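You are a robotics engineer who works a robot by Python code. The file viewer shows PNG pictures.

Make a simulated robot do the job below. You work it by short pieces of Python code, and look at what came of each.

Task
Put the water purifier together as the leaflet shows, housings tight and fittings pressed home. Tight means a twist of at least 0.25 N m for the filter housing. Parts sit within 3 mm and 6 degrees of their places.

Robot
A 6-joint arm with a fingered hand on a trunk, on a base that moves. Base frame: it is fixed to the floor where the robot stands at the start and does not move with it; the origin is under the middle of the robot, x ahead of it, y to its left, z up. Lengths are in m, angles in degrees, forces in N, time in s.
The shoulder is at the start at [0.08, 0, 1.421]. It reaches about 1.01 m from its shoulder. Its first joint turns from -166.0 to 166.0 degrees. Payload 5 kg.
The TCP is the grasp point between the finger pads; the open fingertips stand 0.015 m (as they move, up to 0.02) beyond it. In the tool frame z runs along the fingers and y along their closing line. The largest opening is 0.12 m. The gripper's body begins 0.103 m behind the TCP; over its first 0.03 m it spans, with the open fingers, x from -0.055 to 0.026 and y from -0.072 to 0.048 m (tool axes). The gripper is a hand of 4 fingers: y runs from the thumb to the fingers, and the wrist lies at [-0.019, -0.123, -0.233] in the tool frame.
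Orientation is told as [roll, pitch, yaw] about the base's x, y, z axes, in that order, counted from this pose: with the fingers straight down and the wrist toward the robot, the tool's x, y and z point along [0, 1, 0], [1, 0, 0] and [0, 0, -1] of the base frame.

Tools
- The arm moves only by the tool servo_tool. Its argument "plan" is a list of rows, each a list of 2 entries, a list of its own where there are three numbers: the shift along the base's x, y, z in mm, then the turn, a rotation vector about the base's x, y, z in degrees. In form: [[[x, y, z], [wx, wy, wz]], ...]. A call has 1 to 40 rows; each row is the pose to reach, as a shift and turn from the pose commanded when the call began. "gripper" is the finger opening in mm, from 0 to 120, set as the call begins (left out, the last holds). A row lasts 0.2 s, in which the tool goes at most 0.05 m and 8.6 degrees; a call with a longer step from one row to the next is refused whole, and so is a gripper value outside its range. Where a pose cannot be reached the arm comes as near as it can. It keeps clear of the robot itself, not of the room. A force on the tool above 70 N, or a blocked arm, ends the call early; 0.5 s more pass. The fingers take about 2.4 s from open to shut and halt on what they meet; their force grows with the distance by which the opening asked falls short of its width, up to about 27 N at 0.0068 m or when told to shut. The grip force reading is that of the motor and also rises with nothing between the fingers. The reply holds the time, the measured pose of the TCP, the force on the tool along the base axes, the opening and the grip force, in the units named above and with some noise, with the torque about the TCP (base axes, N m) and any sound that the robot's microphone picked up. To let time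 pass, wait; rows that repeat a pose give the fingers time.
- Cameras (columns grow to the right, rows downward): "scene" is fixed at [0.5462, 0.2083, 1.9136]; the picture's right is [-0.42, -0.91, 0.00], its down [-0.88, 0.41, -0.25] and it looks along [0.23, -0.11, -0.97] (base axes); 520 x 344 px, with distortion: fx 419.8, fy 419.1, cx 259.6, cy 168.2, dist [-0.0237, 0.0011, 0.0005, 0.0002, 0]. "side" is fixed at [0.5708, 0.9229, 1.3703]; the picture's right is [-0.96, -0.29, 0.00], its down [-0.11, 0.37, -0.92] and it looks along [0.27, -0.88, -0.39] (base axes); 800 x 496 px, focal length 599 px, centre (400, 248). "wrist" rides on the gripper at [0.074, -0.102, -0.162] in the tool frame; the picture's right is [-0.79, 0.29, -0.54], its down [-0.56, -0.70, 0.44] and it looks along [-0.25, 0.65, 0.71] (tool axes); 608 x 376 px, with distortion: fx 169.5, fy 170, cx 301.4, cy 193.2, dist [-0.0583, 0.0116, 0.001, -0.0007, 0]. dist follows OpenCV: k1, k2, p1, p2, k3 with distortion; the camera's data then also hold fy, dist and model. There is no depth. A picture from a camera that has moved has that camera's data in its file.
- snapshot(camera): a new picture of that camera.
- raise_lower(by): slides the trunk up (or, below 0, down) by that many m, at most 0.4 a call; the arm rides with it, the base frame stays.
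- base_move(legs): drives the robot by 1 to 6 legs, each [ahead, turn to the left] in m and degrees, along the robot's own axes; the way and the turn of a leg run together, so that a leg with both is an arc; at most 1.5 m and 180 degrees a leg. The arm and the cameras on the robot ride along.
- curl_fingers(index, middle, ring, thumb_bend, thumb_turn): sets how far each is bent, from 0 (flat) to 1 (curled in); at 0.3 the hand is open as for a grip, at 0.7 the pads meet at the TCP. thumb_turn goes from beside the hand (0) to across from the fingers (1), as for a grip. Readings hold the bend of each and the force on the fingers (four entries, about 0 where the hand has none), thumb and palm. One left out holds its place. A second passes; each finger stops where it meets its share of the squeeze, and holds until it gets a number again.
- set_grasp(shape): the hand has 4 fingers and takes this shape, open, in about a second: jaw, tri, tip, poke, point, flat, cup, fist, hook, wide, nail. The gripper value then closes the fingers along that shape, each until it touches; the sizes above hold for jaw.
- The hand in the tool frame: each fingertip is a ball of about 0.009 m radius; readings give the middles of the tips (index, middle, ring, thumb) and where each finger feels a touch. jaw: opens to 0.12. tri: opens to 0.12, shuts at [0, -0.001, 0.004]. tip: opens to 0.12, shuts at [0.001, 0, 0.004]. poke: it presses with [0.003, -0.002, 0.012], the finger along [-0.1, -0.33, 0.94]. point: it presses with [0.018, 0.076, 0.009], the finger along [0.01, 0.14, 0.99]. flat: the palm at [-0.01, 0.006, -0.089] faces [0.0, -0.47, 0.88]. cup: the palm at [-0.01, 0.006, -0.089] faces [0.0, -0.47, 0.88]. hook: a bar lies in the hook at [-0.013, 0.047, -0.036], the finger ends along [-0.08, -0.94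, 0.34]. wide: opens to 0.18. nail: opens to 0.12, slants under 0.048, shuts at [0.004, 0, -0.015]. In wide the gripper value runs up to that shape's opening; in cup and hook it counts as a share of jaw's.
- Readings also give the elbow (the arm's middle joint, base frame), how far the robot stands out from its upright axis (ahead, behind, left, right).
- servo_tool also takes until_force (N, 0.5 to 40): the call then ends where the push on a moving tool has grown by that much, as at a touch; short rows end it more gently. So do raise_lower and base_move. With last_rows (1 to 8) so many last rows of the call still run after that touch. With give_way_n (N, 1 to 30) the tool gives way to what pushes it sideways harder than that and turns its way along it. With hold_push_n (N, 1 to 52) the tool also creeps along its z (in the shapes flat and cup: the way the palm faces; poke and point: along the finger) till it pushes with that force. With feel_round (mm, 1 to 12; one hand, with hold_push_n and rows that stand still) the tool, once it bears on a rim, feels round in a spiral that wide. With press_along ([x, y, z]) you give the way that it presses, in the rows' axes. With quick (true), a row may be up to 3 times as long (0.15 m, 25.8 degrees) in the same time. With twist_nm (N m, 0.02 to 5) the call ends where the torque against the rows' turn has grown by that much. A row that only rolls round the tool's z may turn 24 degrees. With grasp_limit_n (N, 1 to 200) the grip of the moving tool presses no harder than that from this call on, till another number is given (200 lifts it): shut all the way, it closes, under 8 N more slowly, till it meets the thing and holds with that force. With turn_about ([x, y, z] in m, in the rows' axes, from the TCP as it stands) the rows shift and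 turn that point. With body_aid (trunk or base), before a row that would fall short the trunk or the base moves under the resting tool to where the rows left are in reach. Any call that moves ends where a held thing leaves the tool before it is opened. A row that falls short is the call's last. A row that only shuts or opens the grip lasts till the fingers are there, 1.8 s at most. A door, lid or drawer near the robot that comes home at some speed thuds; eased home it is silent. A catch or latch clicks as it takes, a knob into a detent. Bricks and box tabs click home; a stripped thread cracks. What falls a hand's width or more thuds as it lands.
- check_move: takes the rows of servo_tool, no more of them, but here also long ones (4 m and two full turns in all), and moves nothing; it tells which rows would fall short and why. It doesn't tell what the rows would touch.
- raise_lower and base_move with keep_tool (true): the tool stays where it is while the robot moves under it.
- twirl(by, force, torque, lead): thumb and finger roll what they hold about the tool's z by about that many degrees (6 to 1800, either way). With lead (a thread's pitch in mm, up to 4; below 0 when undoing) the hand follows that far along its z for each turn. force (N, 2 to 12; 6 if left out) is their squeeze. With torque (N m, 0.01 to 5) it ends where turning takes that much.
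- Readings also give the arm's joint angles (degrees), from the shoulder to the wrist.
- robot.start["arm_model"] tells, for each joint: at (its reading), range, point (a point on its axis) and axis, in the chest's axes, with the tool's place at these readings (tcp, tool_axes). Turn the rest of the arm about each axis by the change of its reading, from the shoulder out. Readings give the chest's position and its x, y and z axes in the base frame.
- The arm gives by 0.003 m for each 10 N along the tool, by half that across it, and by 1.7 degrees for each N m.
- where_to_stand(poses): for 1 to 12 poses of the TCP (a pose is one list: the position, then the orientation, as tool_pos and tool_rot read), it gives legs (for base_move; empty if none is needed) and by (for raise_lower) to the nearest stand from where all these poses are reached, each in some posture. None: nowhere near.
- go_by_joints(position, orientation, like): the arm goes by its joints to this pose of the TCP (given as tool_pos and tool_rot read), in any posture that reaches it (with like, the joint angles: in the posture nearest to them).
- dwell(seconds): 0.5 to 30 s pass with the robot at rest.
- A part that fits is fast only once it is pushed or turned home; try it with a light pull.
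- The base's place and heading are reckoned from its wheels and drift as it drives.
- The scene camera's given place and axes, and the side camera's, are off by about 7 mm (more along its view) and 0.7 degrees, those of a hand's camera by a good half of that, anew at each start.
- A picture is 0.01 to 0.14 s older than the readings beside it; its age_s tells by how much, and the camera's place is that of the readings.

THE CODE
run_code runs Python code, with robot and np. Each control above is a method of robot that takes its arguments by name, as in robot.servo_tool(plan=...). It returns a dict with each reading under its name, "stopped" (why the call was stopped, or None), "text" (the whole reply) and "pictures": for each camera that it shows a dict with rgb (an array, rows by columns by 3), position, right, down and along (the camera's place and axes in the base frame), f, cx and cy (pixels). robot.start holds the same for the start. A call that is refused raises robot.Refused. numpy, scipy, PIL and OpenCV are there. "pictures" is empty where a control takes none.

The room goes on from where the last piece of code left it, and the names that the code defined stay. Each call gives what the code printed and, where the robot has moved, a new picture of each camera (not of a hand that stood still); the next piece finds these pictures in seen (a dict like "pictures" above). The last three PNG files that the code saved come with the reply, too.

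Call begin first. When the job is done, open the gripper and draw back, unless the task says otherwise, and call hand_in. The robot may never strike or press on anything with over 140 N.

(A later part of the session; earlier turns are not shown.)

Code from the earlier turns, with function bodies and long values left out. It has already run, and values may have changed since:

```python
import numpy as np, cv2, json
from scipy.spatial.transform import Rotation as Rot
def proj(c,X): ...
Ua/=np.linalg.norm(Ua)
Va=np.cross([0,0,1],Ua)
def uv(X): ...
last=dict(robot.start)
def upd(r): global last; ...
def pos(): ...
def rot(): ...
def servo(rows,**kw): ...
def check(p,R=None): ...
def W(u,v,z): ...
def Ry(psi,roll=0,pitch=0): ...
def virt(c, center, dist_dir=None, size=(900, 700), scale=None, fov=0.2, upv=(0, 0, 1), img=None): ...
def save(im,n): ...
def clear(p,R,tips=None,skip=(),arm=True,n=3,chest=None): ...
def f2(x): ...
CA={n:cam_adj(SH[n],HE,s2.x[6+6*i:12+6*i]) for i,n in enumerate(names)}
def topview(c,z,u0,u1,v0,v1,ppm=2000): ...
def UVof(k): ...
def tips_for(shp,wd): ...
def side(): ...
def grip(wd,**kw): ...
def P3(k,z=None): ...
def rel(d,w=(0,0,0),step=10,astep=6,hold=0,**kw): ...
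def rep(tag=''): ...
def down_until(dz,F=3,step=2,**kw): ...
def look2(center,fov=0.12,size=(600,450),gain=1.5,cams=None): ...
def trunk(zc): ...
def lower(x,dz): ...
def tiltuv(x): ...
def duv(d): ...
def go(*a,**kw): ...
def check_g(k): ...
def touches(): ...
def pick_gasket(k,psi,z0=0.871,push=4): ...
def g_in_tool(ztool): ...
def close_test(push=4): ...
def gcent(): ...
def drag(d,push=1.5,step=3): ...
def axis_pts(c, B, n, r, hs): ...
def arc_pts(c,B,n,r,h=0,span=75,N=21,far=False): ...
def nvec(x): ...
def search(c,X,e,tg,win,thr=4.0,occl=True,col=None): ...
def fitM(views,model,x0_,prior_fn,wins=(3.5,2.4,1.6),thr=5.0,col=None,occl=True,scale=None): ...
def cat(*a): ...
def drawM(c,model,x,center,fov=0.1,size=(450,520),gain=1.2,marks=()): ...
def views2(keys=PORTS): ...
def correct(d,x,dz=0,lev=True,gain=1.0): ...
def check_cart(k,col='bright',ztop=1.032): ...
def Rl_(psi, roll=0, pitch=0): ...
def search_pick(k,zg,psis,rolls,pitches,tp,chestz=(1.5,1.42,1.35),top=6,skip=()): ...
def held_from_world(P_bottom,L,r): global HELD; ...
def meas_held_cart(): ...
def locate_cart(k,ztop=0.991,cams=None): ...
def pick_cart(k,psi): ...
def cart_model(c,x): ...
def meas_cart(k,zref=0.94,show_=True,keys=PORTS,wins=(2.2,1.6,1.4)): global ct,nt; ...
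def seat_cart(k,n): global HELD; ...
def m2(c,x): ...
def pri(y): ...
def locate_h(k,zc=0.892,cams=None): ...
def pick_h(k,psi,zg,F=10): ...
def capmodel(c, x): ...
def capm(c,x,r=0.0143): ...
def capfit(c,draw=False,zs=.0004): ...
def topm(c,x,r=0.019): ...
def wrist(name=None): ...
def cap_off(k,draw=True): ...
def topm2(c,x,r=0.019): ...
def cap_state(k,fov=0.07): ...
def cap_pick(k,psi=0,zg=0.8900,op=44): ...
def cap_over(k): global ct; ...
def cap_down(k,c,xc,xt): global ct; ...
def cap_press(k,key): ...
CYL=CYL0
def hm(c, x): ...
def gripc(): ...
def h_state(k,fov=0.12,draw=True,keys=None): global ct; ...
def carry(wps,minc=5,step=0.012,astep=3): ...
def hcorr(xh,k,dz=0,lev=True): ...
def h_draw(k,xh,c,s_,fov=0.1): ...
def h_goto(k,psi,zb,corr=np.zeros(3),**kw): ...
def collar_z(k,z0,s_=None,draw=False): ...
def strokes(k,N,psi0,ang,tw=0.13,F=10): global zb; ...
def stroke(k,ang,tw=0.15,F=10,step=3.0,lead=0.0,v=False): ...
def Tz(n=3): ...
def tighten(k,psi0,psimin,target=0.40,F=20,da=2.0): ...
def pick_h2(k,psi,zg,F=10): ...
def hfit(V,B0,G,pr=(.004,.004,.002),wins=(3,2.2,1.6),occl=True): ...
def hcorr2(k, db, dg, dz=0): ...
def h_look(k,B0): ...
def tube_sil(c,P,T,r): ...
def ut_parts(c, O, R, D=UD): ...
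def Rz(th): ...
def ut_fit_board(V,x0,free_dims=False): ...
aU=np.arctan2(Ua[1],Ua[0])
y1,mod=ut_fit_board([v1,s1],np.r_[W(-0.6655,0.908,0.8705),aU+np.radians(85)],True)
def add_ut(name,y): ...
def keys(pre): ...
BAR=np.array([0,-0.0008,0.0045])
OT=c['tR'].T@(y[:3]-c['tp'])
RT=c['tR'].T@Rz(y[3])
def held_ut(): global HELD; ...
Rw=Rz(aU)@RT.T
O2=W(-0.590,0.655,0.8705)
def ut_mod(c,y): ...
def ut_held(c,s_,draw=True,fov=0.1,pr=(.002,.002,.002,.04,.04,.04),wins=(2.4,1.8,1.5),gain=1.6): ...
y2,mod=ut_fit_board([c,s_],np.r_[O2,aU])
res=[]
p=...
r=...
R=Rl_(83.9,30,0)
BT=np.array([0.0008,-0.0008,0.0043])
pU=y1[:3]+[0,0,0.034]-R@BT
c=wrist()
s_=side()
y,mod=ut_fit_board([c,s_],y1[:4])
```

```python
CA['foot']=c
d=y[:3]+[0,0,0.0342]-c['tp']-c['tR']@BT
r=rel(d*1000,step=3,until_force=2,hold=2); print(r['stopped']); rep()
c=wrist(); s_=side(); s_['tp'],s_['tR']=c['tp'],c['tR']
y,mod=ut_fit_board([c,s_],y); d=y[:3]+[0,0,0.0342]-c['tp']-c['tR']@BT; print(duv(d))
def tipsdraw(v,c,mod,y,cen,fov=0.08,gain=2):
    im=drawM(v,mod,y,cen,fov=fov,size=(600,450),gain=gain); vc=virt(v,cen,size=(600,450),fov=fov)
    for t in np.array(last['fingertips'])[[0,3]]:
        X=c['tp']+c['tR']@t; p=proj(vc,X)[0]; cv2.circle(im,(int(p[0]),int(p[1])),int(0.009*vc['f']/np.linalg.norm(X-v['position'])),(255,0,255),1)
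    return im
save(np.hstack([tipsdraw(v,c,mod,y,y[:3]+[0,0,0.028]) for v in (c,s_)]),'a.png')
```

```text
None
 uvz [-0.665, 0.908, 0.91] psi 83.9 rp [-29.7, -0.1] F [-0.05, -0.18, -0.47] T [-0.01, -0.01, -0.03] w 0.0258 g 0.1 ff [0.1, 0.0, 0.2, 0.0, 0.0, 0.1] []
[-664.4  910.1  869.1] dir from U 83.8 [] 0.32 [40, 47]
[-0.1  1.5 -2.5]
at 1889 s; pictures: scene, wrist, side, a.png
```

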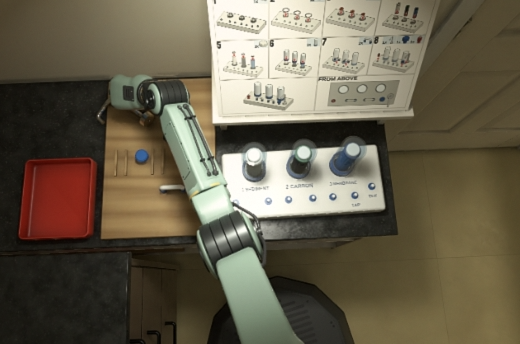

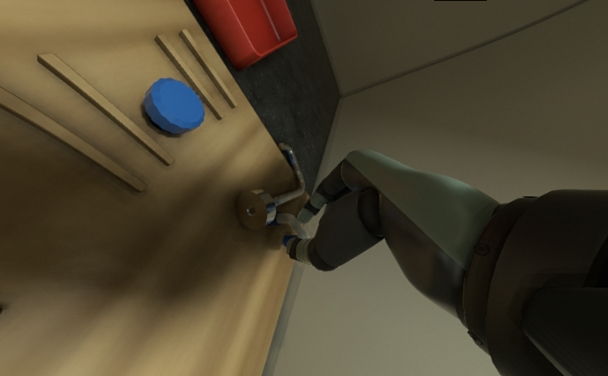

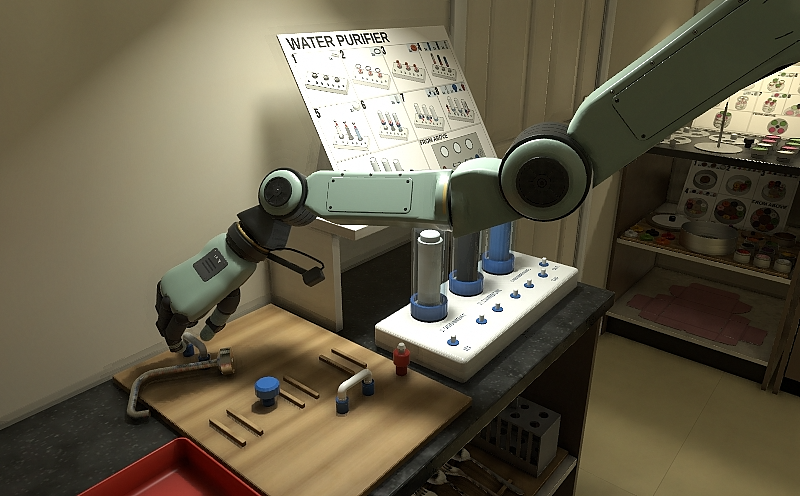

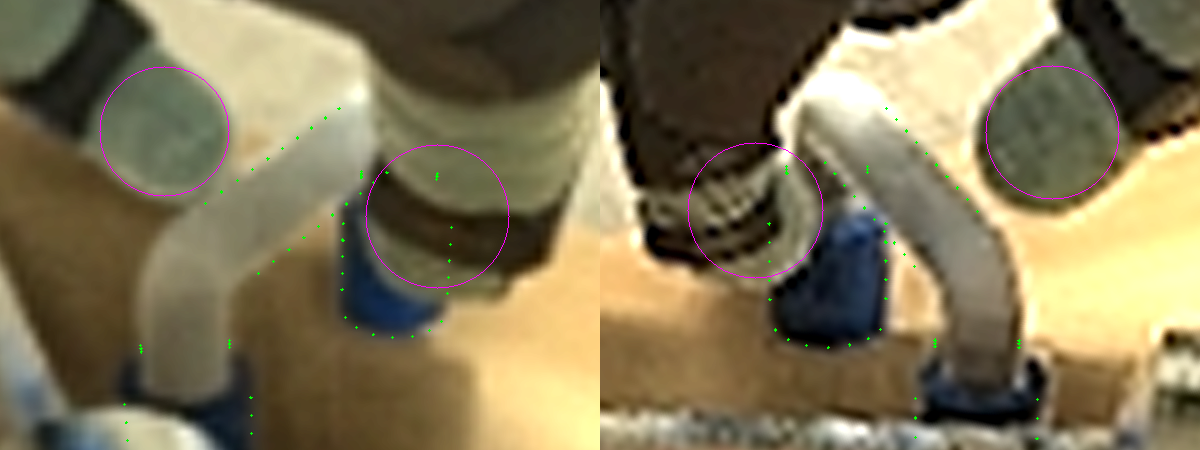

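```python
rel([0,0,-1.0],step=1,hold=1)
grip(0,grasp_limit_n=3); rep(); print(last['fingertips'])
c=wrist(); s_=side(); s_['tp'],s_['tR']=c['tp'],c['tR']
y=np.r_[W(-0.665,0.9083,0.8703),y1[3]]
im1=np.hstack([tipsdraw(v,c,mod,y,y[:3]+[0,0,0.028]) for v in (c,s_)])
OT=c['tR'].T@(y[:3]-c['tp']); RT=c['tR'].T@Rz(y[3])
save(im1,'a.png')
```

```text
uvz [-0.665, 0.907, 0.907] psi 83.9 rp [-29.7, -0.1] F [0.22, -0.14, -0.04] T [-0.03, 0.02, 0.01] w 0.0063 g 2.6 ff [3.0, 0.0, 0.0, 0.0, 3.1, 0.0] ['touch: [[0.0003, 0.0047, 0.0034], -, -, [0.0001, -0.0063, 0.003]]']
[[0.0022, 0.012, 0.0051], [-0.011, -0.0039, -0.061], [-0.0326, -0.0089, -0.0708], [0.0002, -0.0136, 0.0038]]
at 1891 s; pictures: scene, wrist, side, a.png
```

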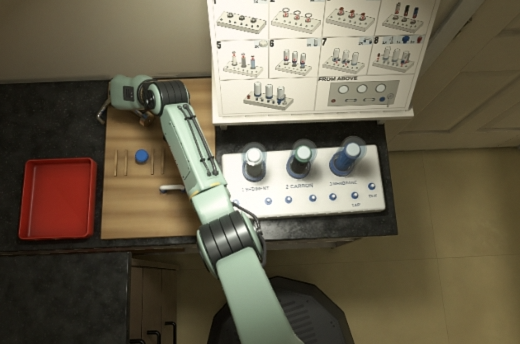

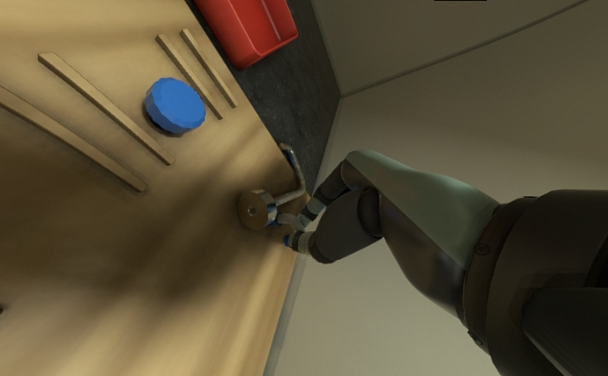

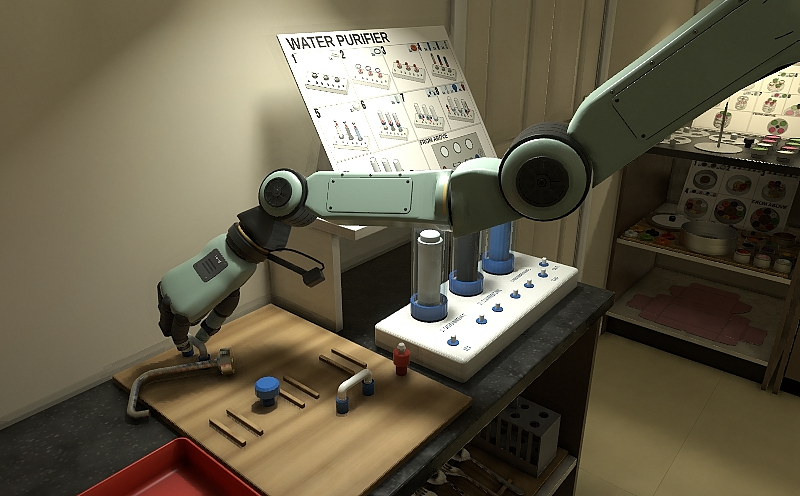

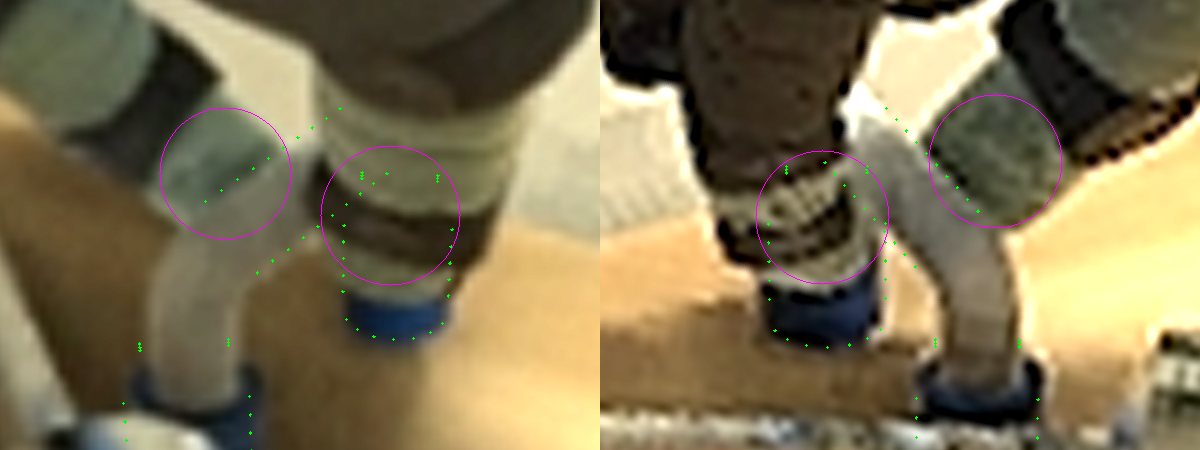

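```python
for k in keys('u1'): del CYL[k]
rel(1.5*Va+1.0*Ua+[0,0,6],step=1.5); rep(); rel(2*Va+2*Ua+[0,0,40],step=4); held_ut(); rep()
O1=W(-0.695,0.615,0.8705); R1=Rz(aU+np.radians(15))@RT.T; p=O1-R1@OT
print(clear(p+[0,0,0.01],R1),check(p,R1).split('\n')[0])
carry([(pos()-0.07*Va+[0,0,0.02],rot()),(p+0.06*Va+[0,0,0.065],Rl_(45,30,0)),(p+[0,0,0.05],R1),(p+[0,0,0.012],R1)],step=0.008,astep=2)
servo([[[0,0,0],[0,0,0]]]*2)
c=wrist(); s_=side(); s_['tp'],s_['tR']=c['tp'],c['tR']; y=ut_held(c,s_,pr=(.003,.003,.003,.1,.1,.1),wins=(3.5,2.4,1.6))
```

```text
uvz [-0.664, 0.908, 0.914] psi 83.9 rp [-29.7, -0.1] F [-0.5, 0.1, -0.4] T [0.01, 0.01, 0.0] w 0.0063 g 2.8 ff [3.2, 0.1, 0.0, 0.0, 3.1, 0.0] ['touch: [[0.001, 0.0046, 0.0046], -, -, [0.0, -0.006, 0.0026]]']
 uvz [-0.662, 0.911, 0.955] psi 83.9 rp [-29.7, -0.1] F [-0.2, 0.5, -0.1] T [-0.02, 0.02, 0.01] w 0.0064 g 2.6 ff [3.0, 0.0, 0.0, 0.0, 3.1, 0.1] ['touch: [[0.0023, 0.0053, 0.0038], -, -, [0.0015, -0.006, 0.003]]']
([(11, 'board'), (19, 'counter'), (49, 'u2_0')], ([-45.0, 18.0, 0.0, 84.0, -44.0, -89.0, 28.0], 0.0)) every row is in reach
[-0.662  0.841  0.974] 0.0064 [3.0, 0.0, 0.0, 0.1, 3.1, 0.0] []
[-0.696  0.676  0.974] 0.0057 [3.4, 0.0, 0.0, 0.0, 3.4, 0.1] []
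[-0.696  0.611  0.958] 0.0057 [3.1, 0.1, 0.1, 0.0, 3.2, 0.1] []
[-0.697  0.616  0.92 ] 0.006 [2.9, 0.1, 0.0, 0.0, 2.8, 0.1] []
 tube [-698.   613.4  884.5] rot uvz [ 0.   0.2 18.1] moved [-1.4 -3.   2.6] 0.23 [40, 33]
at 1908 s; pictures: scene, wrist, side, a.png
```

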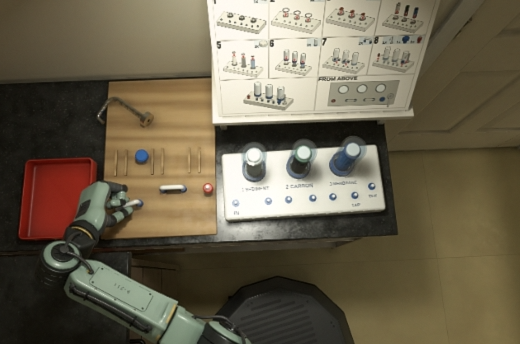

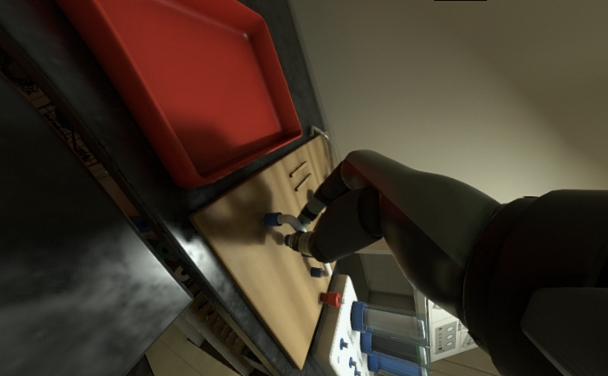

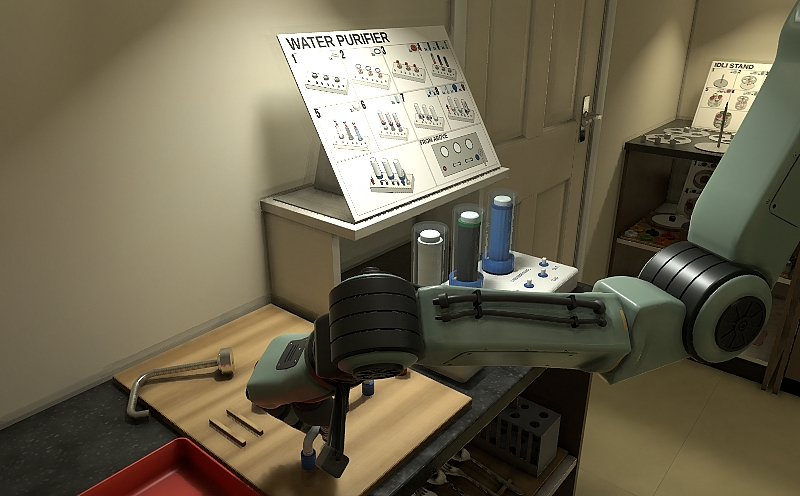

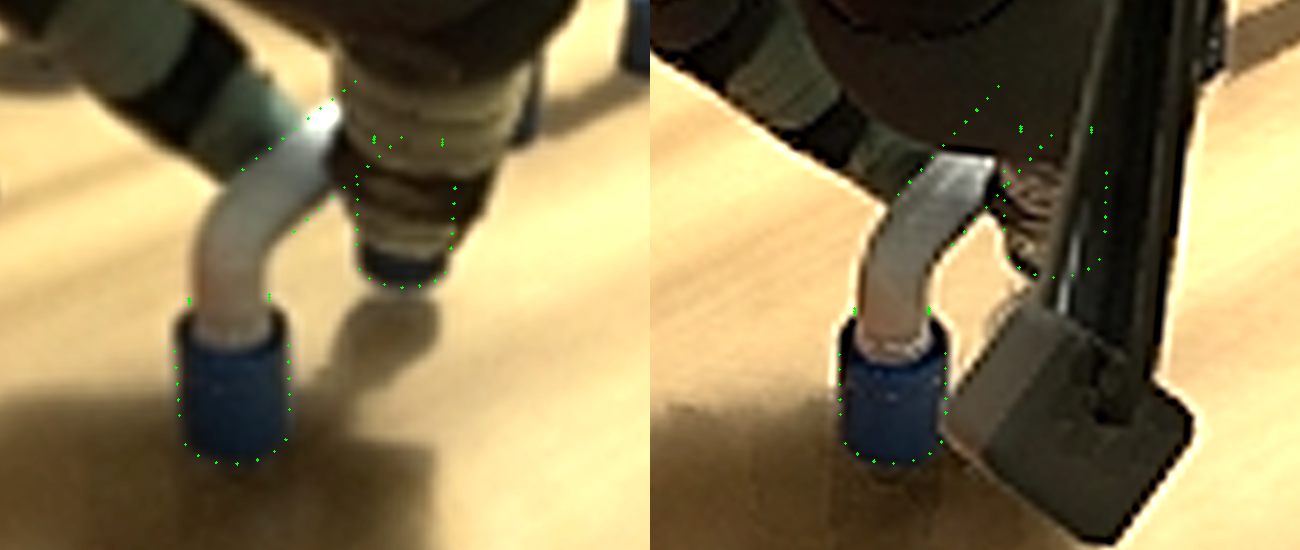

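```python
r=down_until(15.5,F=1.3,step=1); print(r['stopped']); rep()
c=wrist(); s_=side(); s_['tp'],s_['tR']=c['tp'],c['tR']; y=ut_held(c,s_,pr=(.003,.003,.003,.1,.1,.1),wins=(3.5,2.4,1.6))
if y[2]<0.8735:
    grip(13); grip(24); HELD=[]; rel([0,0,8],step=2); rel([0,0,45],step=6,hold=2)
    c=wrist(); s_=side(); y1,mod=ut_fit_board([c,s_],np.r_[y[:2],0.8708,aU+y[5]]); add_ut('u1',y1)
    save(np.hstack([drawM(v,mod,y1,y1[:3]+[0,0,0.025],fov=0.1,size=(600,450),gain=1.6) for v in (c,s_)]),'b.png')
```

```text
stopped in row 14: the force on the tool changed by as much as was asked; the commanded pose now lies on the row's line, as far along as the tool got
 uvz [-0.697, 0.616, 0.909] psi 14.7 rp [-29.1, -0.2] F [0.1, -0.3, 0.1] T [0.0, 0.01, -0.01] w 0.0051 g 3.1 ff [3.4, 0.0, 0.0, 0.1, 3.3, 0.1] ['touch: [[0.0011, 0.0047, 0.0038], -, -, [-0.0003, -0.0048, 0.0028]]', "stopped in row 14: the force on the tool changed by as much as was asked; the commanded pose now lies on the row's line, as far along as the tool got"]
 tube [-695.8  616.4  871.3] rot uvz [-0.6 -1.2 17.1] moved [ 0.8 -0.   0. ] 0.2 [39, 27]
[-696.4  616.6  870.9] dir from U 16.9 [] 0.18 [58, 52]
at 1921 s; pictures: scene, wrist, side, a.png, b.png
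```

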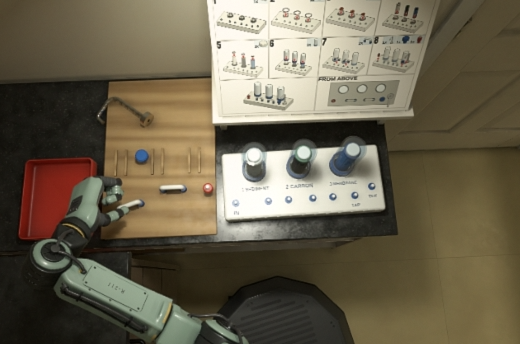

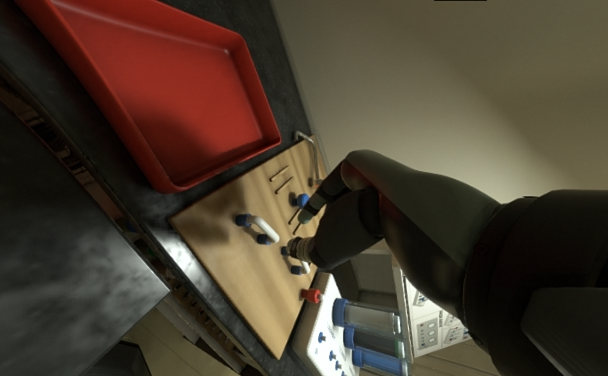

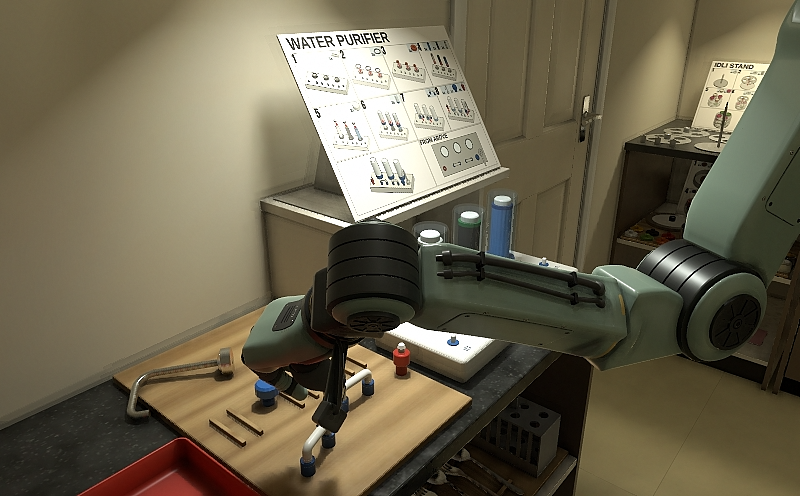

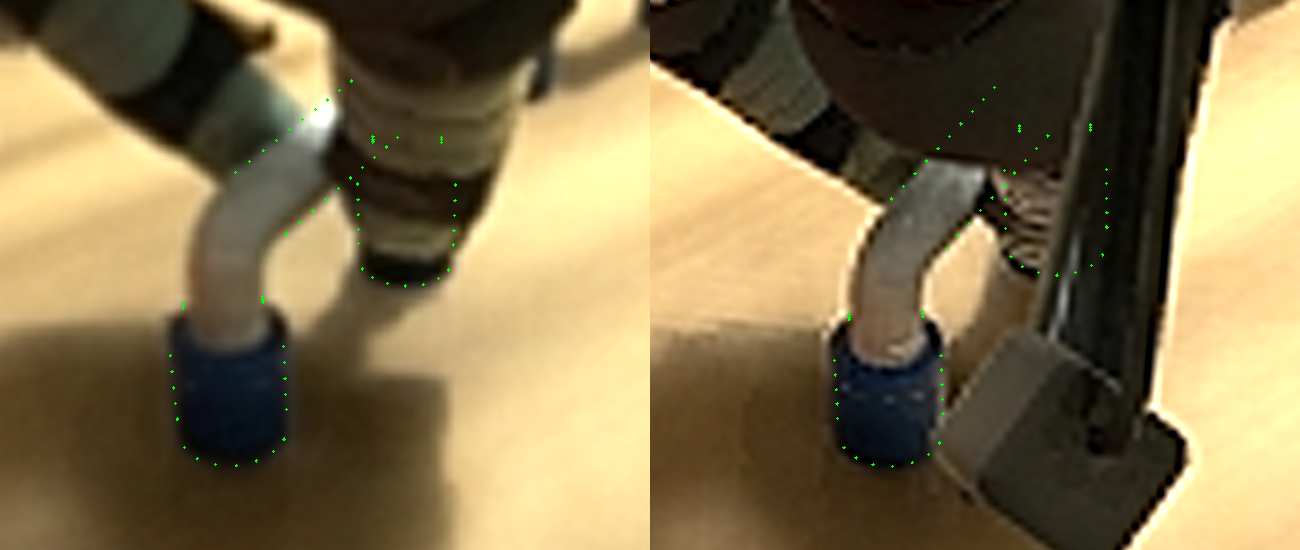

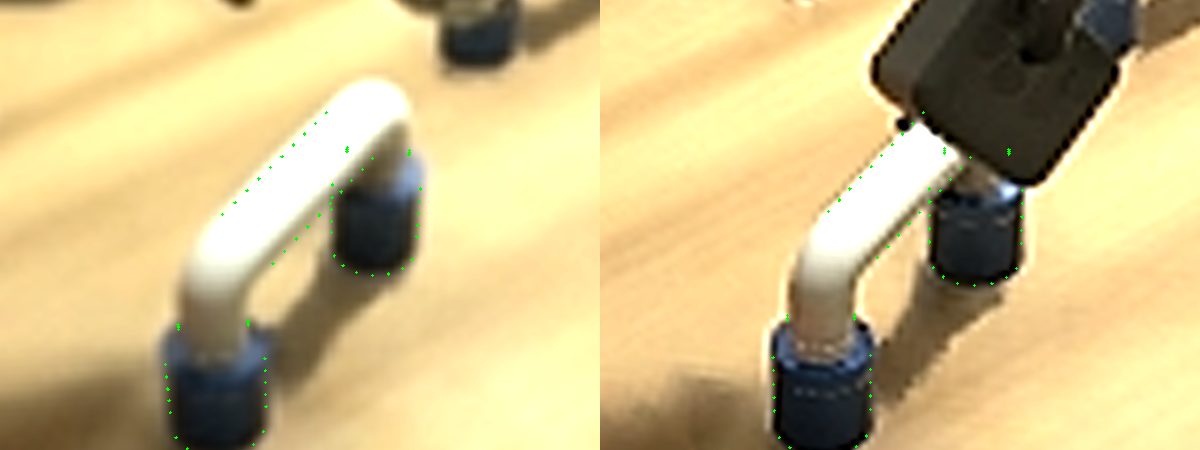

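```python
go(W(-0.66,0.72,1.02),Ry(10),step=0.015,astep=4)
upd(robot.set_grasp(shape='tri')); grip(24)
go(W(-0.64,0.87,0.96),Ry(5),step=0.015,astep=4,hold=2)
v1=wrist('sp1'); s1=side(); 
cen=W(-0.72,0.875,0.88)
save(look2(cen,fov=0.2,cams=(v1,s1),size=(800,600),gain=1.6),'a.png')
save(np.clip(np.hstack([virt(CA['foot'],W(-0.655,0.85,0.888),size=(500,500),fov=0.07)['rgb'],topview(v1,0.882,-0.82,-0.62,0.8,0.95,ppm=3333)['rgb'][:500] if isinstance(topview(v1,0.882,-0.82,-0.62,0.8,0.95,ppm=3333),dict) else topview(v1,0.882,-0.82,-0.62,0.8,0.9501,ppm=3333)[:500]])*1.8,0,255).astype(np.uint8),'b.png')
```

```text
go [-0.658  0.721  1.019] psi 10.3 err [-0.2 -2.2 -0.8] clr (41, 'u1_2') stop None
go [-0.641  0.868  0.96 ] psi 4.9 err [-1.2  1.4  0.4] clr (40, 'sp_foot') stop None
at 1929 s; pictures: scene, wrist, side, a.png, b.png
```

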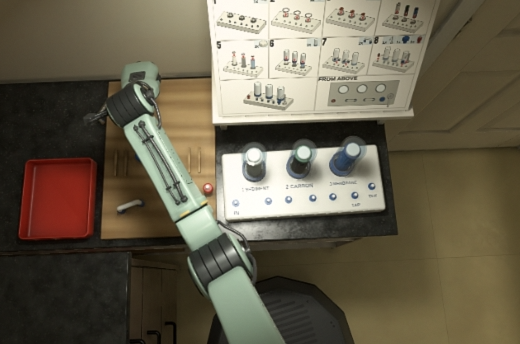

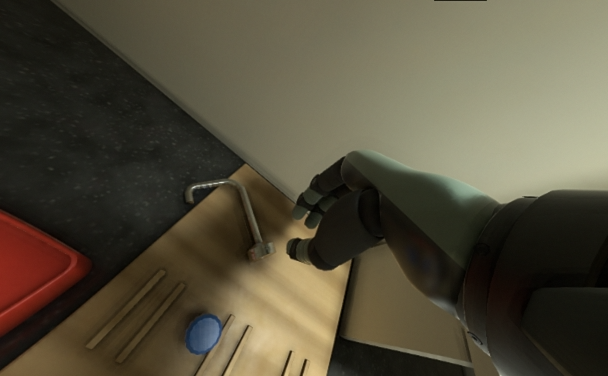

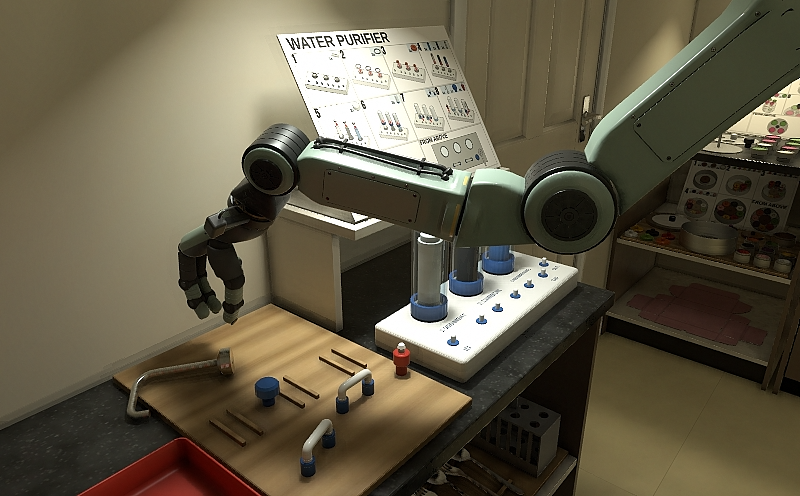

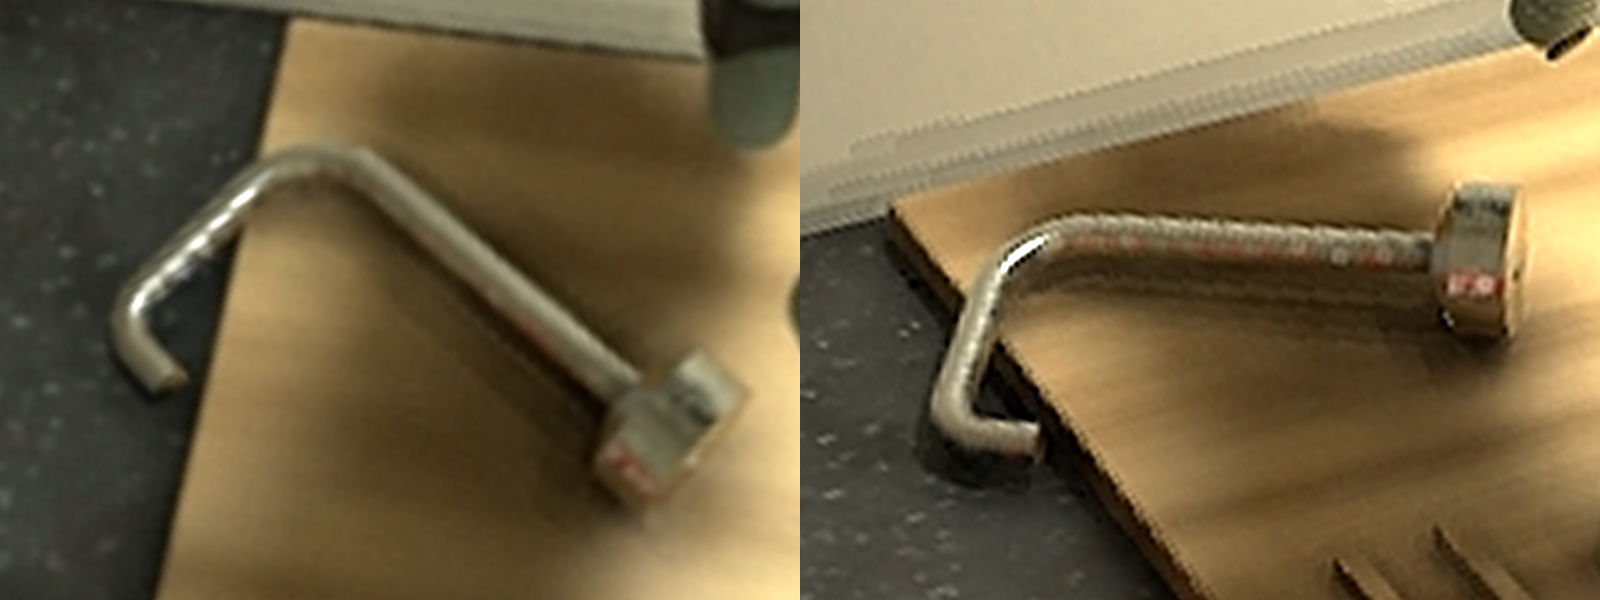

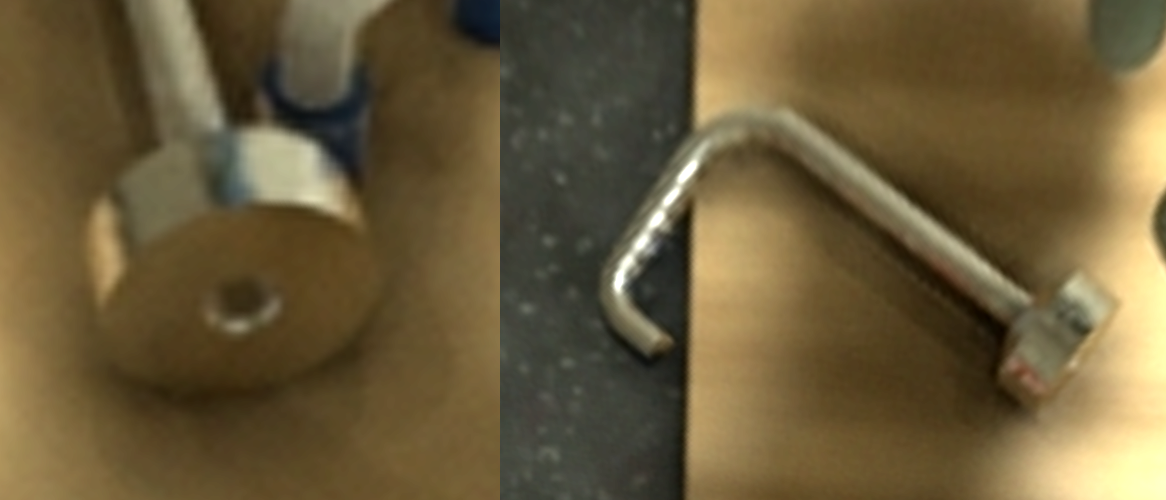

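```python
SD=dict(rf=0.019,hf=0.016,rs=0.005,H=0.122,L=0.070,zt=0.100)
def sp_parts(c,O,R,D=None,arm=True):
    D=D or SD; a,n=R[:,0],R[:,2]; out=[axis_pts(c,O,n,D['rs'],np.linspace(D['hf']+0.012,0.100,14)),axis_pts(c,O,n,D['rf'],np.linspace(0.003,D['hf']-0.003,4))]
    above=(c['position']-O)@n
    if above>D['hf']: out+=[arc_pts(c,O,n,D['rf'],0,span=70,N=15),arc_pts(c,O,n,D['rf']-0.0005,D['hf'],span=70,N=14,far=True)]
    elif above<0: out+=[arc_pts(c,O,n,D['rf'],D['hf'],span=70,N=14),arc_pts(c,O,n,D['rf']-0.0005,0,span=70,N=15,far=True)]
    else: out+=[(lambda q:(q[0],np.tile(-n,(15,1)),q[2]))(arc_pts(c,O,n,D['rf'],0,span=60,N=15)),(lambda q:(q[0],np.tile(n,(14,1)),q[2]))(arc_pts(c,O,n,D['rf'],D['hf'],span=60,N=14))]
    if arm:
        t=np.linspace(0.024,0.058,8); out.append(tube_sil(c,O+D['H']*n+np.outer(t,a),np.tile(a,(8,1)),D['rs']))
        out.append(axis_pts(c,O+D['L']*a,n,D['rs'],np.linspace(D['zt']+0.002,D['H']-0.010,3)))
    return cat(*out)
n0=W(-0.0799,0.054,-0.001); n0/=np.linalg.norm(n0); a0=W(-0.55,-0.81,-0.27); a0-=(a0@n0)*n0; a0/=np.linalg.norm(a0); RS0=np.c_[a0,np.cross(n0,a0),n0]
O0=W(-0.6618,0.855,0.8885)-0.018*n0
def modS(c,y): return sp_parts(c,y[:3],Rot.from_rotvec(y[3:6]).as_matrix()@RS0,dict(SD,rf=y[6],hf=y[7],rs=y[8],H=y[9],L=y[10]))
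y0=np.r_[O0,0,0,0,0.019,0.016,0.005,0.124,0.072]
yS,e,n=fitM([v1,s1,CA['foot']],modS,y0,lambda y:(y-y0)/np.array([.004]*3+[.1]*3+[.002,.002,.001,.006,.006]),wins=(4,3,2,1.5),scale=[.001]*3+[.02]*3+[.001]*5,occl=True)
RS=Rot.from_rotvec(yS[3:6]).as_matrix()@RS0; print(np.round(uv(yS[:3])*1000,1),np.round(yS[6:]*1000,1),e,n,duv(RS[:,2])/1000,duv(RS[:,0])/1000)
save(np.hstack([drawM(v,modS,yS,cen,fov=0.19,size=(800,600),gain=1.6) for v in (v1,s1)]),'a.png')
```

```text
[-649.  841.  889.] [ 19.1  14.3   4.7 122.3  74. ] 0.35 [71, 72, 83] [-0.7767  0.6294 -0.0237] [-0.6117 -0.7628 -0.2097]
at 1929 s; pictures: a.png
```

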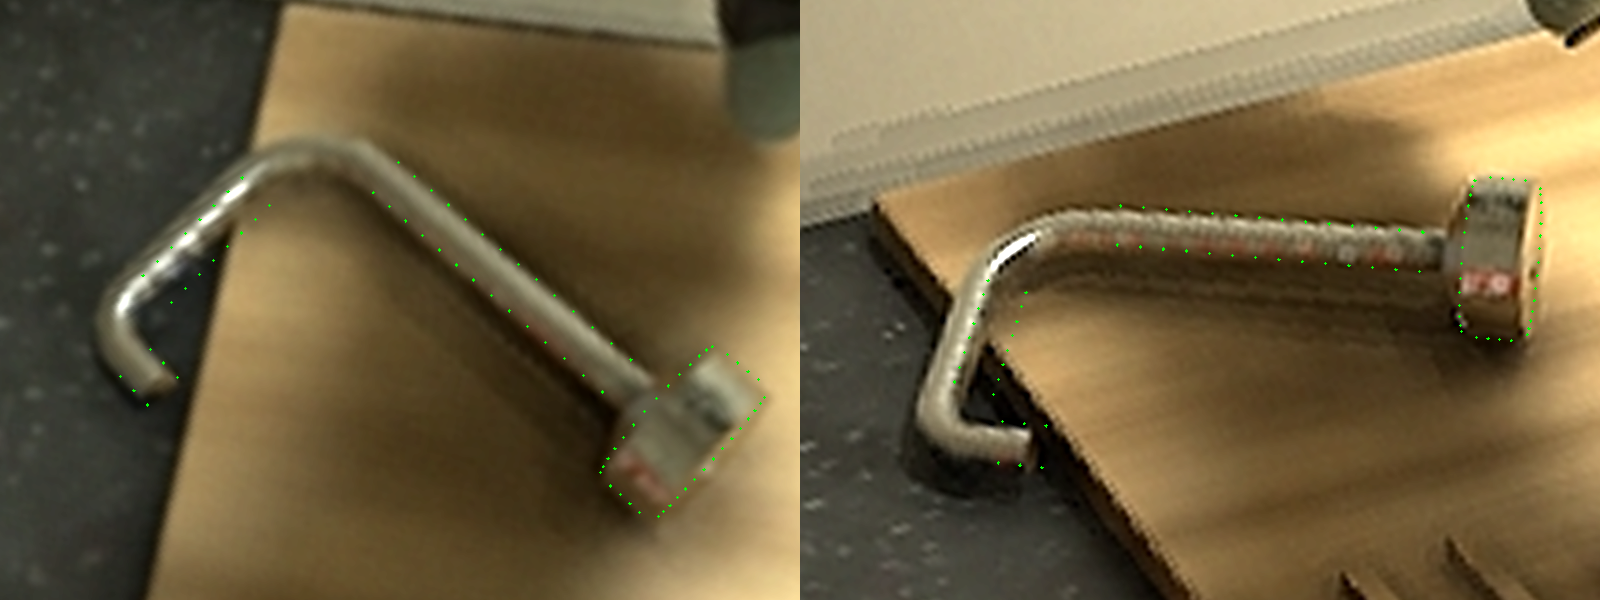

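```python
SD.update(zt=0.106)
y0=yS.copy(); y0[9]=0.131; y0[7]=0.0165
yS,e,n=fitM([v1,s1,CA['foot']],modS,y0,lambda y:(y-y0)/np.array([.004]*3+[.1]*3+[.002,.001,.001,.003,.006]),wins=(2.5,2,1.5),scale=[.001]*3+[.02]*3+[.001]*5,occl=True)
RS=Rot.from_rotvec(yS[3:6]).as_matrix()@RS0; OS=yS[:3]; print(np.round(uv(yS[:3])*1000,1),np.round(yS[6:]*1000,1),e,n,duv(RS[:,2])/1000,duv(RS[:,0])/1000)
save(np.hstack([drawM(v,modS,yS,cen,fov=0.19,size=(800,600),gain=1.6) for v in (v1,s1)]),'a.png')
SD.update(rf=yS[6],hf=yS[7],rs=0.005,H=yS[9],L=yS[10])
def sp_spheres():
    P=[(0.011*np.cos(a),0.011*np.sin(a),0.008,0.0085) for a in np.arange(8)*np.pi/4]
    P+=[(0,0,z,0.005) for z in np.linspace(0.02,0.115,12)]+[(x,0,SD['H'],0.005) for x in np.linspace(0.012,SD['L']-0.005,7)]+[(SD['L'],0,z,0.005) for z in (0.11,0.12)]
    return np.array(P)
def add_sp(O,R):
    for k in keys('sp_'): del CYL[k]
    for i,(x,y_,z,r) in enumerate(sp_spheres()):
        P=O+R@np.array([x,y_,z]); CYL[f'sp_{"f" if i<8 else "s" if i<20 else "a"}{i}']=[P@Ua,P@Va,r,P[2]-r,P[2]+r]
add_sp(OS,RS)
# final pose: stem up, arm to -V; tool x = +stem
Of=P3('out',0.906); Rf=np.c_[-Va,np.cross([0,0,1.],-Va),[0,0,1.]]
def grip_R(Rs,delta):
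    # arm direction in the tool = (0,-cos d, sin d)
    d=np.radians(delta); a,n=Rs[:,0],Rs[:,2]; b=np.cross(n,a)
    A_t=np.c_[[0,-np.cos(d),np.sin(d)],np.cross([1,0,0],[0,-np.cos(d),np.sin(d)]),[1,0,0]]
    return Rs@A_t.T
CYL['knobF']=[*UVof('tap'),0.016,0.905,0.937]
for ch in ([0.233,0.247],[0.233-0.12*np.cos(np.radians(9)),0.247+0.12*np.sin(np.radians(9))]):
  for delta in (10,-10,-25,-40,-55):
    R=grip_R(Rf,delta); p=Of+[0,0,0.07]-R@BAR
    for cz in (1.5,1.35,1.2):
        print(np.round(ch,2),delta,cz,clear(p,R,tips=tips_for('tri',20),chest=ch+[cz]))
del CYL['knobF']
```

```text
[-649.  840.  890.] [ 18.9  14.5   4.8 130.9  74.9] 0.34 [79, 71, 81] [-0.7681  0.6383 -0.0519] [-0.6114 -0.7549 -0.2373]
[0.23 0.25] 10 1.5 ([(23, 'pbase'), (39, 'cb'), (41, 'knobF')], ([71.0, 43.0, 0.0, 12.0, 70.0, -103.0, -40.0], 0.232))
[0.23 0.25] 10 1.35 ([(23, 'pbase'), (39, 'cb'), (41, 'knobF')], ([69.0, 33.0, 0.0, 52.0, 87.0, -115.0, -6.0], 0.078))
[0.23 0.25] 10 1.2 ([(23, 'pbase'), (34, 'counter'), (39, 'cb')], ([69.0, 34.0, 0.0, 74.0, 100.0, -115.0, 21.0], 0.043))
[0.23 0.25] -10 1.5 ([(29, 'pbase'), (38, 'knobF'), (41, 'pin_out')], ([73.0, 38.0, 0.0, 12.0, 81.0, -100.0, -40.0], 0.01))
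[0.23 0.25] -10 1.35 ([(29, 'pbase'), (38, 'knobF'), (41, 'pin_out')], ([73.0, 21.0, 0.0, 71.0, 90.0, -103.0, 2.0], 0.0))
[0.23 0.25] -10 1.2 ([(29, 'pbase'), (38, 'knobF'), (41, 'pin_out')], ([73.0, 24.0, 0.0, 92.0, 96.0, -102.0, 26.0], 0.0))
[0.23 0.25] -25 1.5 ([(32, 'pbase'), (36, 'knobF'), (41, 'pin_out')], ([76.0, 17.0, 0.0, 51.0, 90.0, -91.0, -22.0], 0.0))
[0.23 0.25] -25 1.35 ([(32, 'pbase'), (36, 'knobF'), (41, 'pin_out')], ([76.0, 11.0, 0.0, 86.0, 90.0, -91.0, 6.0], 0.0))
[0.23 0.25] -25 1.2 ([(32, 'pbase'), (36, 'knobF'), (41, 'pin_out')], ([76.0, 15.0, 0.0, 105.0, 90.0, -91.0, 31.0], 0.0))
[0.23 0.25] -40 1.5 ([(30, 'pbase'), (34, 'knobF'), (41, 'pin_out')], ([76.0, 5.0, 0.0, 67.0, 94.0, -77.0, -18.0], 0.0))
[0.23 0.25] -40 1.35 ([(30, 'pbase'), (34, 'knobF'), (41, 'pin_out')], ([76.0, 1.0, 0.0, 98.0, 88.0, -76.0, 9.0], 0.0))
[0.23 0.25] -40 1.2 ([(30, 'pbase'), (34, 'knobF'), (41, 'pin_out')], ([76.0, 6.0, 0.0, 118.0, 82.0, -79.0, 35.0], 0.0))
[0.23 0.25] -55 1.5 ([(29, 'pbase'), (32, 'knobF'), (41, 'pin_out')], ([74.0, -5.0, 0.0, 78.0, 100.0, -60.0, -19.0], 0.0))
[0.23 0.25] -55 1.35 ([(29, 'pbase'), (32, 'knobF'), (41, 'pin_out')], ([74.0, -9.0, 0.0, 108.0, 85.0, -59.0, 10.0], 0.0))
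[0.23 0.25] -55 1.2 ([(29, 'pbase'), (32, 'knobF'), (41, 'pin_out')], ([74.0, -3.0, 0.0, 128.0, 71.0, -65.0, 40.0], 0.0))
[0.11 0.27] 10 1.5 ([(23, 'pbase'), (39, 'cb'), (41, 'knobF')], ([61.0, 45.0, 0.0, 12.0, 76.0, -88.0, -36.0], 0.37))
[0.11 0.27] 10 1.35 ([(23, 'pbase'), (39, 'cb'), (41, 'knobF')], ([59.0, 54.0, 0.0, 12.0, 81.0, -105.0, -26.0], 0.055))
[0.11 0.27] 10 1.2 ([(23, 'pbase'), (39, 'cb'), (41, 'knobF')], ([59.0, 45.0, 0.0, 55.0, 93.0, -108.0, 10.0], 0.0))
[0.11 0.27] -10 1.5 ([(29, 'pbase'), (38, 'knobF'), (41, 'pin_out')], ([62.0, 41.0, 0.0, 12.0, 88.0, -85.0, -38.0], 0.128))
[0.11 0.27] -10 1.35 ([(29, 'pbase'), (38, 'knobF'), (41, 'pin_out')], ([62.0, 29.0, 0.0, 58.0, 90.0, -92.0, -3.0], 0.0))
[0.11 0.27] -10 1.2 ([(29, 'pbase'), (38, 'knobF'), (41, 'pin_out')], ([62.0, 30.0, 0.0, 81.0, 91.0, -92.0, 21.0], 0.0))
[0.11 0.27] -25 1.5 ([(32, 'pbase'), (36, 'knobF'), (41, 'pin_out')], ([62.0, 27.0, 0.0, 33.0, 96.0, -79.0, -30.0], 0.0))
[0.11 0.27] -25 1.35 ([(32, 'pbase'), (36, 'knobF'), (41, 'pin_out')], ([62.0, 17.0, 0.0, 76.0, 89.0, -77.0, 4.0], 0.0))
[0.11 0.27] -25 1.2 ([(32, 'pbase'), (36, 'knobF'), (41, 'pin_out')], ([62.0, 21.0, 0.0, 97.0, 84.0, -79.0, 28.0], 0.0))
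[0.11 0.27] -40 1.5 ([(30, 'pbase'), (34, 'knobF'), (41, 'pin_out')], ([60.0, 13.0, 0.0, 57.0, 101.0, -63.0, -23.0], 0.0))
[0.11 0.27] -40 1.35 ([(30, 'pbase'), (34, 'knobF'), (41, 'pin_out')], ([60.0, 7.0, 0.0, 90.0, 86.0, -61.0, 9.0], 0.0))
[0.11 0.27] -40 1.2 ([(30, 'pbase'), (34, 'knobF'), (41, 'pin_out')], ([60.0, 12.0, 0.0, 110.0, 73.0, -65.0, 36.0], 0.0))
[0.11 0.27] -55 1.5 ([(29, 'pbase'), (32, 'knobF'), (41, 'pin_out')], ([56.0, 3.0, 0.0, 70.0, 109.0, -44.0, -26.0], 0.0))
[0.11 0.27] -55 1.35 ([(29, 'pbase'), (32, 'knobF'), (41, 'pin_out')], ([56.0, -1.0, 0.0, 100.0, 80.0, -41.0, 14.0], 0.0))
[0.11 0.27] -55 1.2 ([(29, 'pbase'), (32, 'knobF'), (41, 'pin_out')], ([56.0, 4.0, 0.0, 120.0, 57.0, -51.0, 46.0], 0.0))
at 1929 s; pictures: a.png
```

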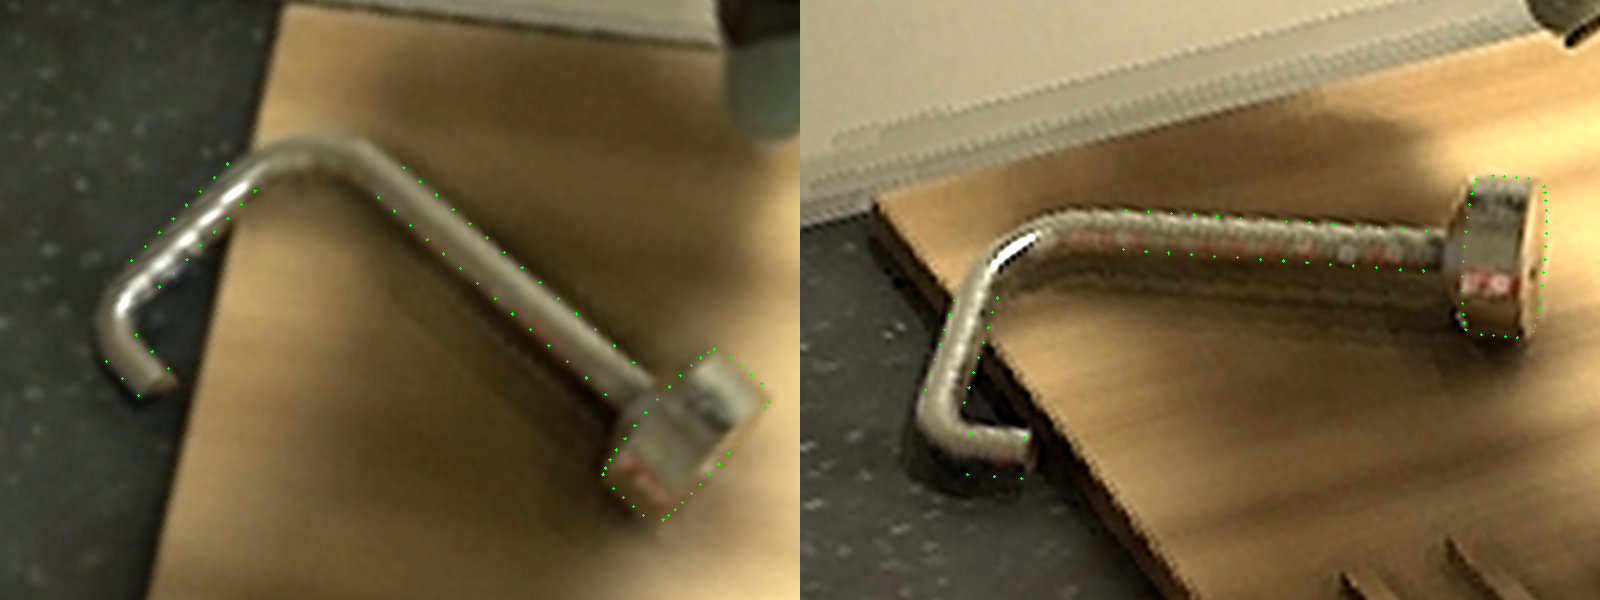

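```python
GS=0.052
for delta in (14,8,2):
    R=grip_R(RS,delta); p=OS+GS*RS[:,2]-R@BAR
    for cz in (1.4,1.33,1.26):
        print(delta,cz,clear(p,R,tips=tips_for('tri',22),skip=keys('sp_s'),chest=[0.233,0.247,cz],n=4))
```

```text
14 1.4 ([(8, 'board'), (16, 'counter'), (17, 'sp_f4'), (17, 'sp_f5')], ([-24.0, 63.0, 0.0, 12.0, -38.0, -69.0, 87.0], 0.055))
14 1.33 ([(8, 'board'), (16, 'counter'), (17, 'sp_f4'), (17, 'sp_f5')], ([-24.0, 61.0, 0.0, 29.0, -36.0, -84.0, 77.0], 0.0))
14 1.26 ([(8, 'board'), (16, 'counter'), (17, 'sp_f4'), (17, 'sp_f5')], ([-24.0, 61.0, 0.0, 41.0, -36.0, -94.0, 70.0], 0.0))
8 1.4 ([(7, 'board'), (15, 'counter'), (17, 'sp_f4'), (18, 'sp_f2')], ([-25.0, 62.0, 0.0, 12.0, -45.0, -70.0, 91.0], 0.053))
8 1.33 ([(7, 'board'), (15, 'counter'), (17, 'sp_f4'), (18, 'sp_f2')], ([-26.0, 59.0, 0.0, 31.0, -43.0, -84.0, 80.0], 0.0))
8 1.26 ([(7, 'board'), (15, 'counter'), (17, 'sp_f4'), (18, 'sp_f2')], ([-26.0, 59.0, 0.0, 43.0, -42.0, -93.0, 71.0], 0.0))
2 1.4 ([(5, 'board'), (13, 'counter'), (17, 'sp_f4'), (18, 'sp_f2')], ([-27.0, 61.0, 0.0, 12.0, -51.0, -70.0, 95.0], 0.06))
2 1.33 ([(5, 'board'), (13, 'counter'), (17, 'sp_f4'), (18, 'sp_f2')], ([-28.0, 58.0, 0.0, 31.0, -49.0, -83.0, 83.0], 0.0))
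2 1.26 ([(5, 'board'), (13, 'counter'), (17, 'sp_f4'), (18, 'sp_f2')], ([-28.0, 57.0, 0.0, 44.0, -48.0, -92.0, 73.0], 0.0))
at 1929 s; pictures: none, as the robot has not moved
```

```python
R=grip_R(RS,12); pS=OS+GS*RS[:,2]-R@BAR
go(W(-0.67,0.83,0.98),Ry(-15),step=0.012,astep=3,gripper=22)
print(clear(pos(),rot(),chest=[0.233,0.247,1.33],n=4)); trunk(1.33)
go(pS+[0,0,0.06],R,step=0.012,astep=3); go(pS+[0,0,0.028],R,step=0.008,hold=2,minc=4)
def modP(c,y,R0): return sp_parts(c,y[:3],Rot.from_rotvec(y[3:6]).as_matrix()@R0)
def sp_fit(V,O,R0,pr=(.002,.002,.001,.02,.02,.02),wins=(2.5,2,1.5),fov=0.19,gain=1.8,hc=0.06):
    y0=np.r_[O,0,0,0]; m=lambda c,y:modP(c,y,R0)
    y,e,n=fitM(V,m,y0,lambda y:(y-y0)/np.array(pr),wins=wins,scale=[.001]*3+[.02]*3); R=Rot.from_rotvec(y[3:6]).as_matrix()@R0
    print(' spout',np.round(np.r_[y[:3]@Ua,y[:3]@Va,y[2]]*1000,1),'stem',np.round(duv(R[:,2])/1000,3),'arm',np.round(duv(R[:,0])/1000,3),'moved',duv(y[:3]-O),np.round(np.degrees(y[3:]),1),e,n)
    save(np.hstack([drawM(v,m,y,y[:3]+hc*R[:,2]+0.02*R[:,0]*(hc>0.04),fov=fov,size=(700,600),gain=gain) for v in V]),'a.png')
    return y[:3],R
c=wrist(); s_=side(); s_['tp'],s_['tR']=c['tp'],c['tR']
O_,R_=sp_fit([c,s_],OS,RS); d=O_+GS*R_[:,2]-c['tp']-c['tR']@BAR; print(duv(d))
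```

```text
go [-0.671  0.831  0.979] psi -15.1 err [ 1.5  0.2 -1.1] clr (38, 'sp_f2') stop None
([(55, 'sp_f2'), (56, 'sp_f3'), (60, 'sp_f1'), (63, 'sp_f4')], ([-22.0, 43.0, 0.0, 79.0, -28.0, -96.0, 40.0], 0.0))
trunk [0.2332, 0.246, 1.3291] [-0.671  0.831  0.98 ] []
go [-0.687  0.876  0.95 ] psi -39.7 err [ 0.8 -2.3 -2.1] clr (39, 'sp_f3') stop None
go [-0.69   0.873  0.919] psi -39.7 err [-0.4  2.2 -0.9] clr (18, 'sp_f3') stop None
 spout [-648.6  840.4  890.6] stem [-0.768  0.638 -0.059] arm [-0.618 -0.762 -0.194] moved [0.2 0.2 0.2] [ 2.   1.6 -0.1] 0.21 [41, 74]
[  2.6   1.7 -28.3]
at 1937 s; pictures: scene, wrist, side, a.png
```

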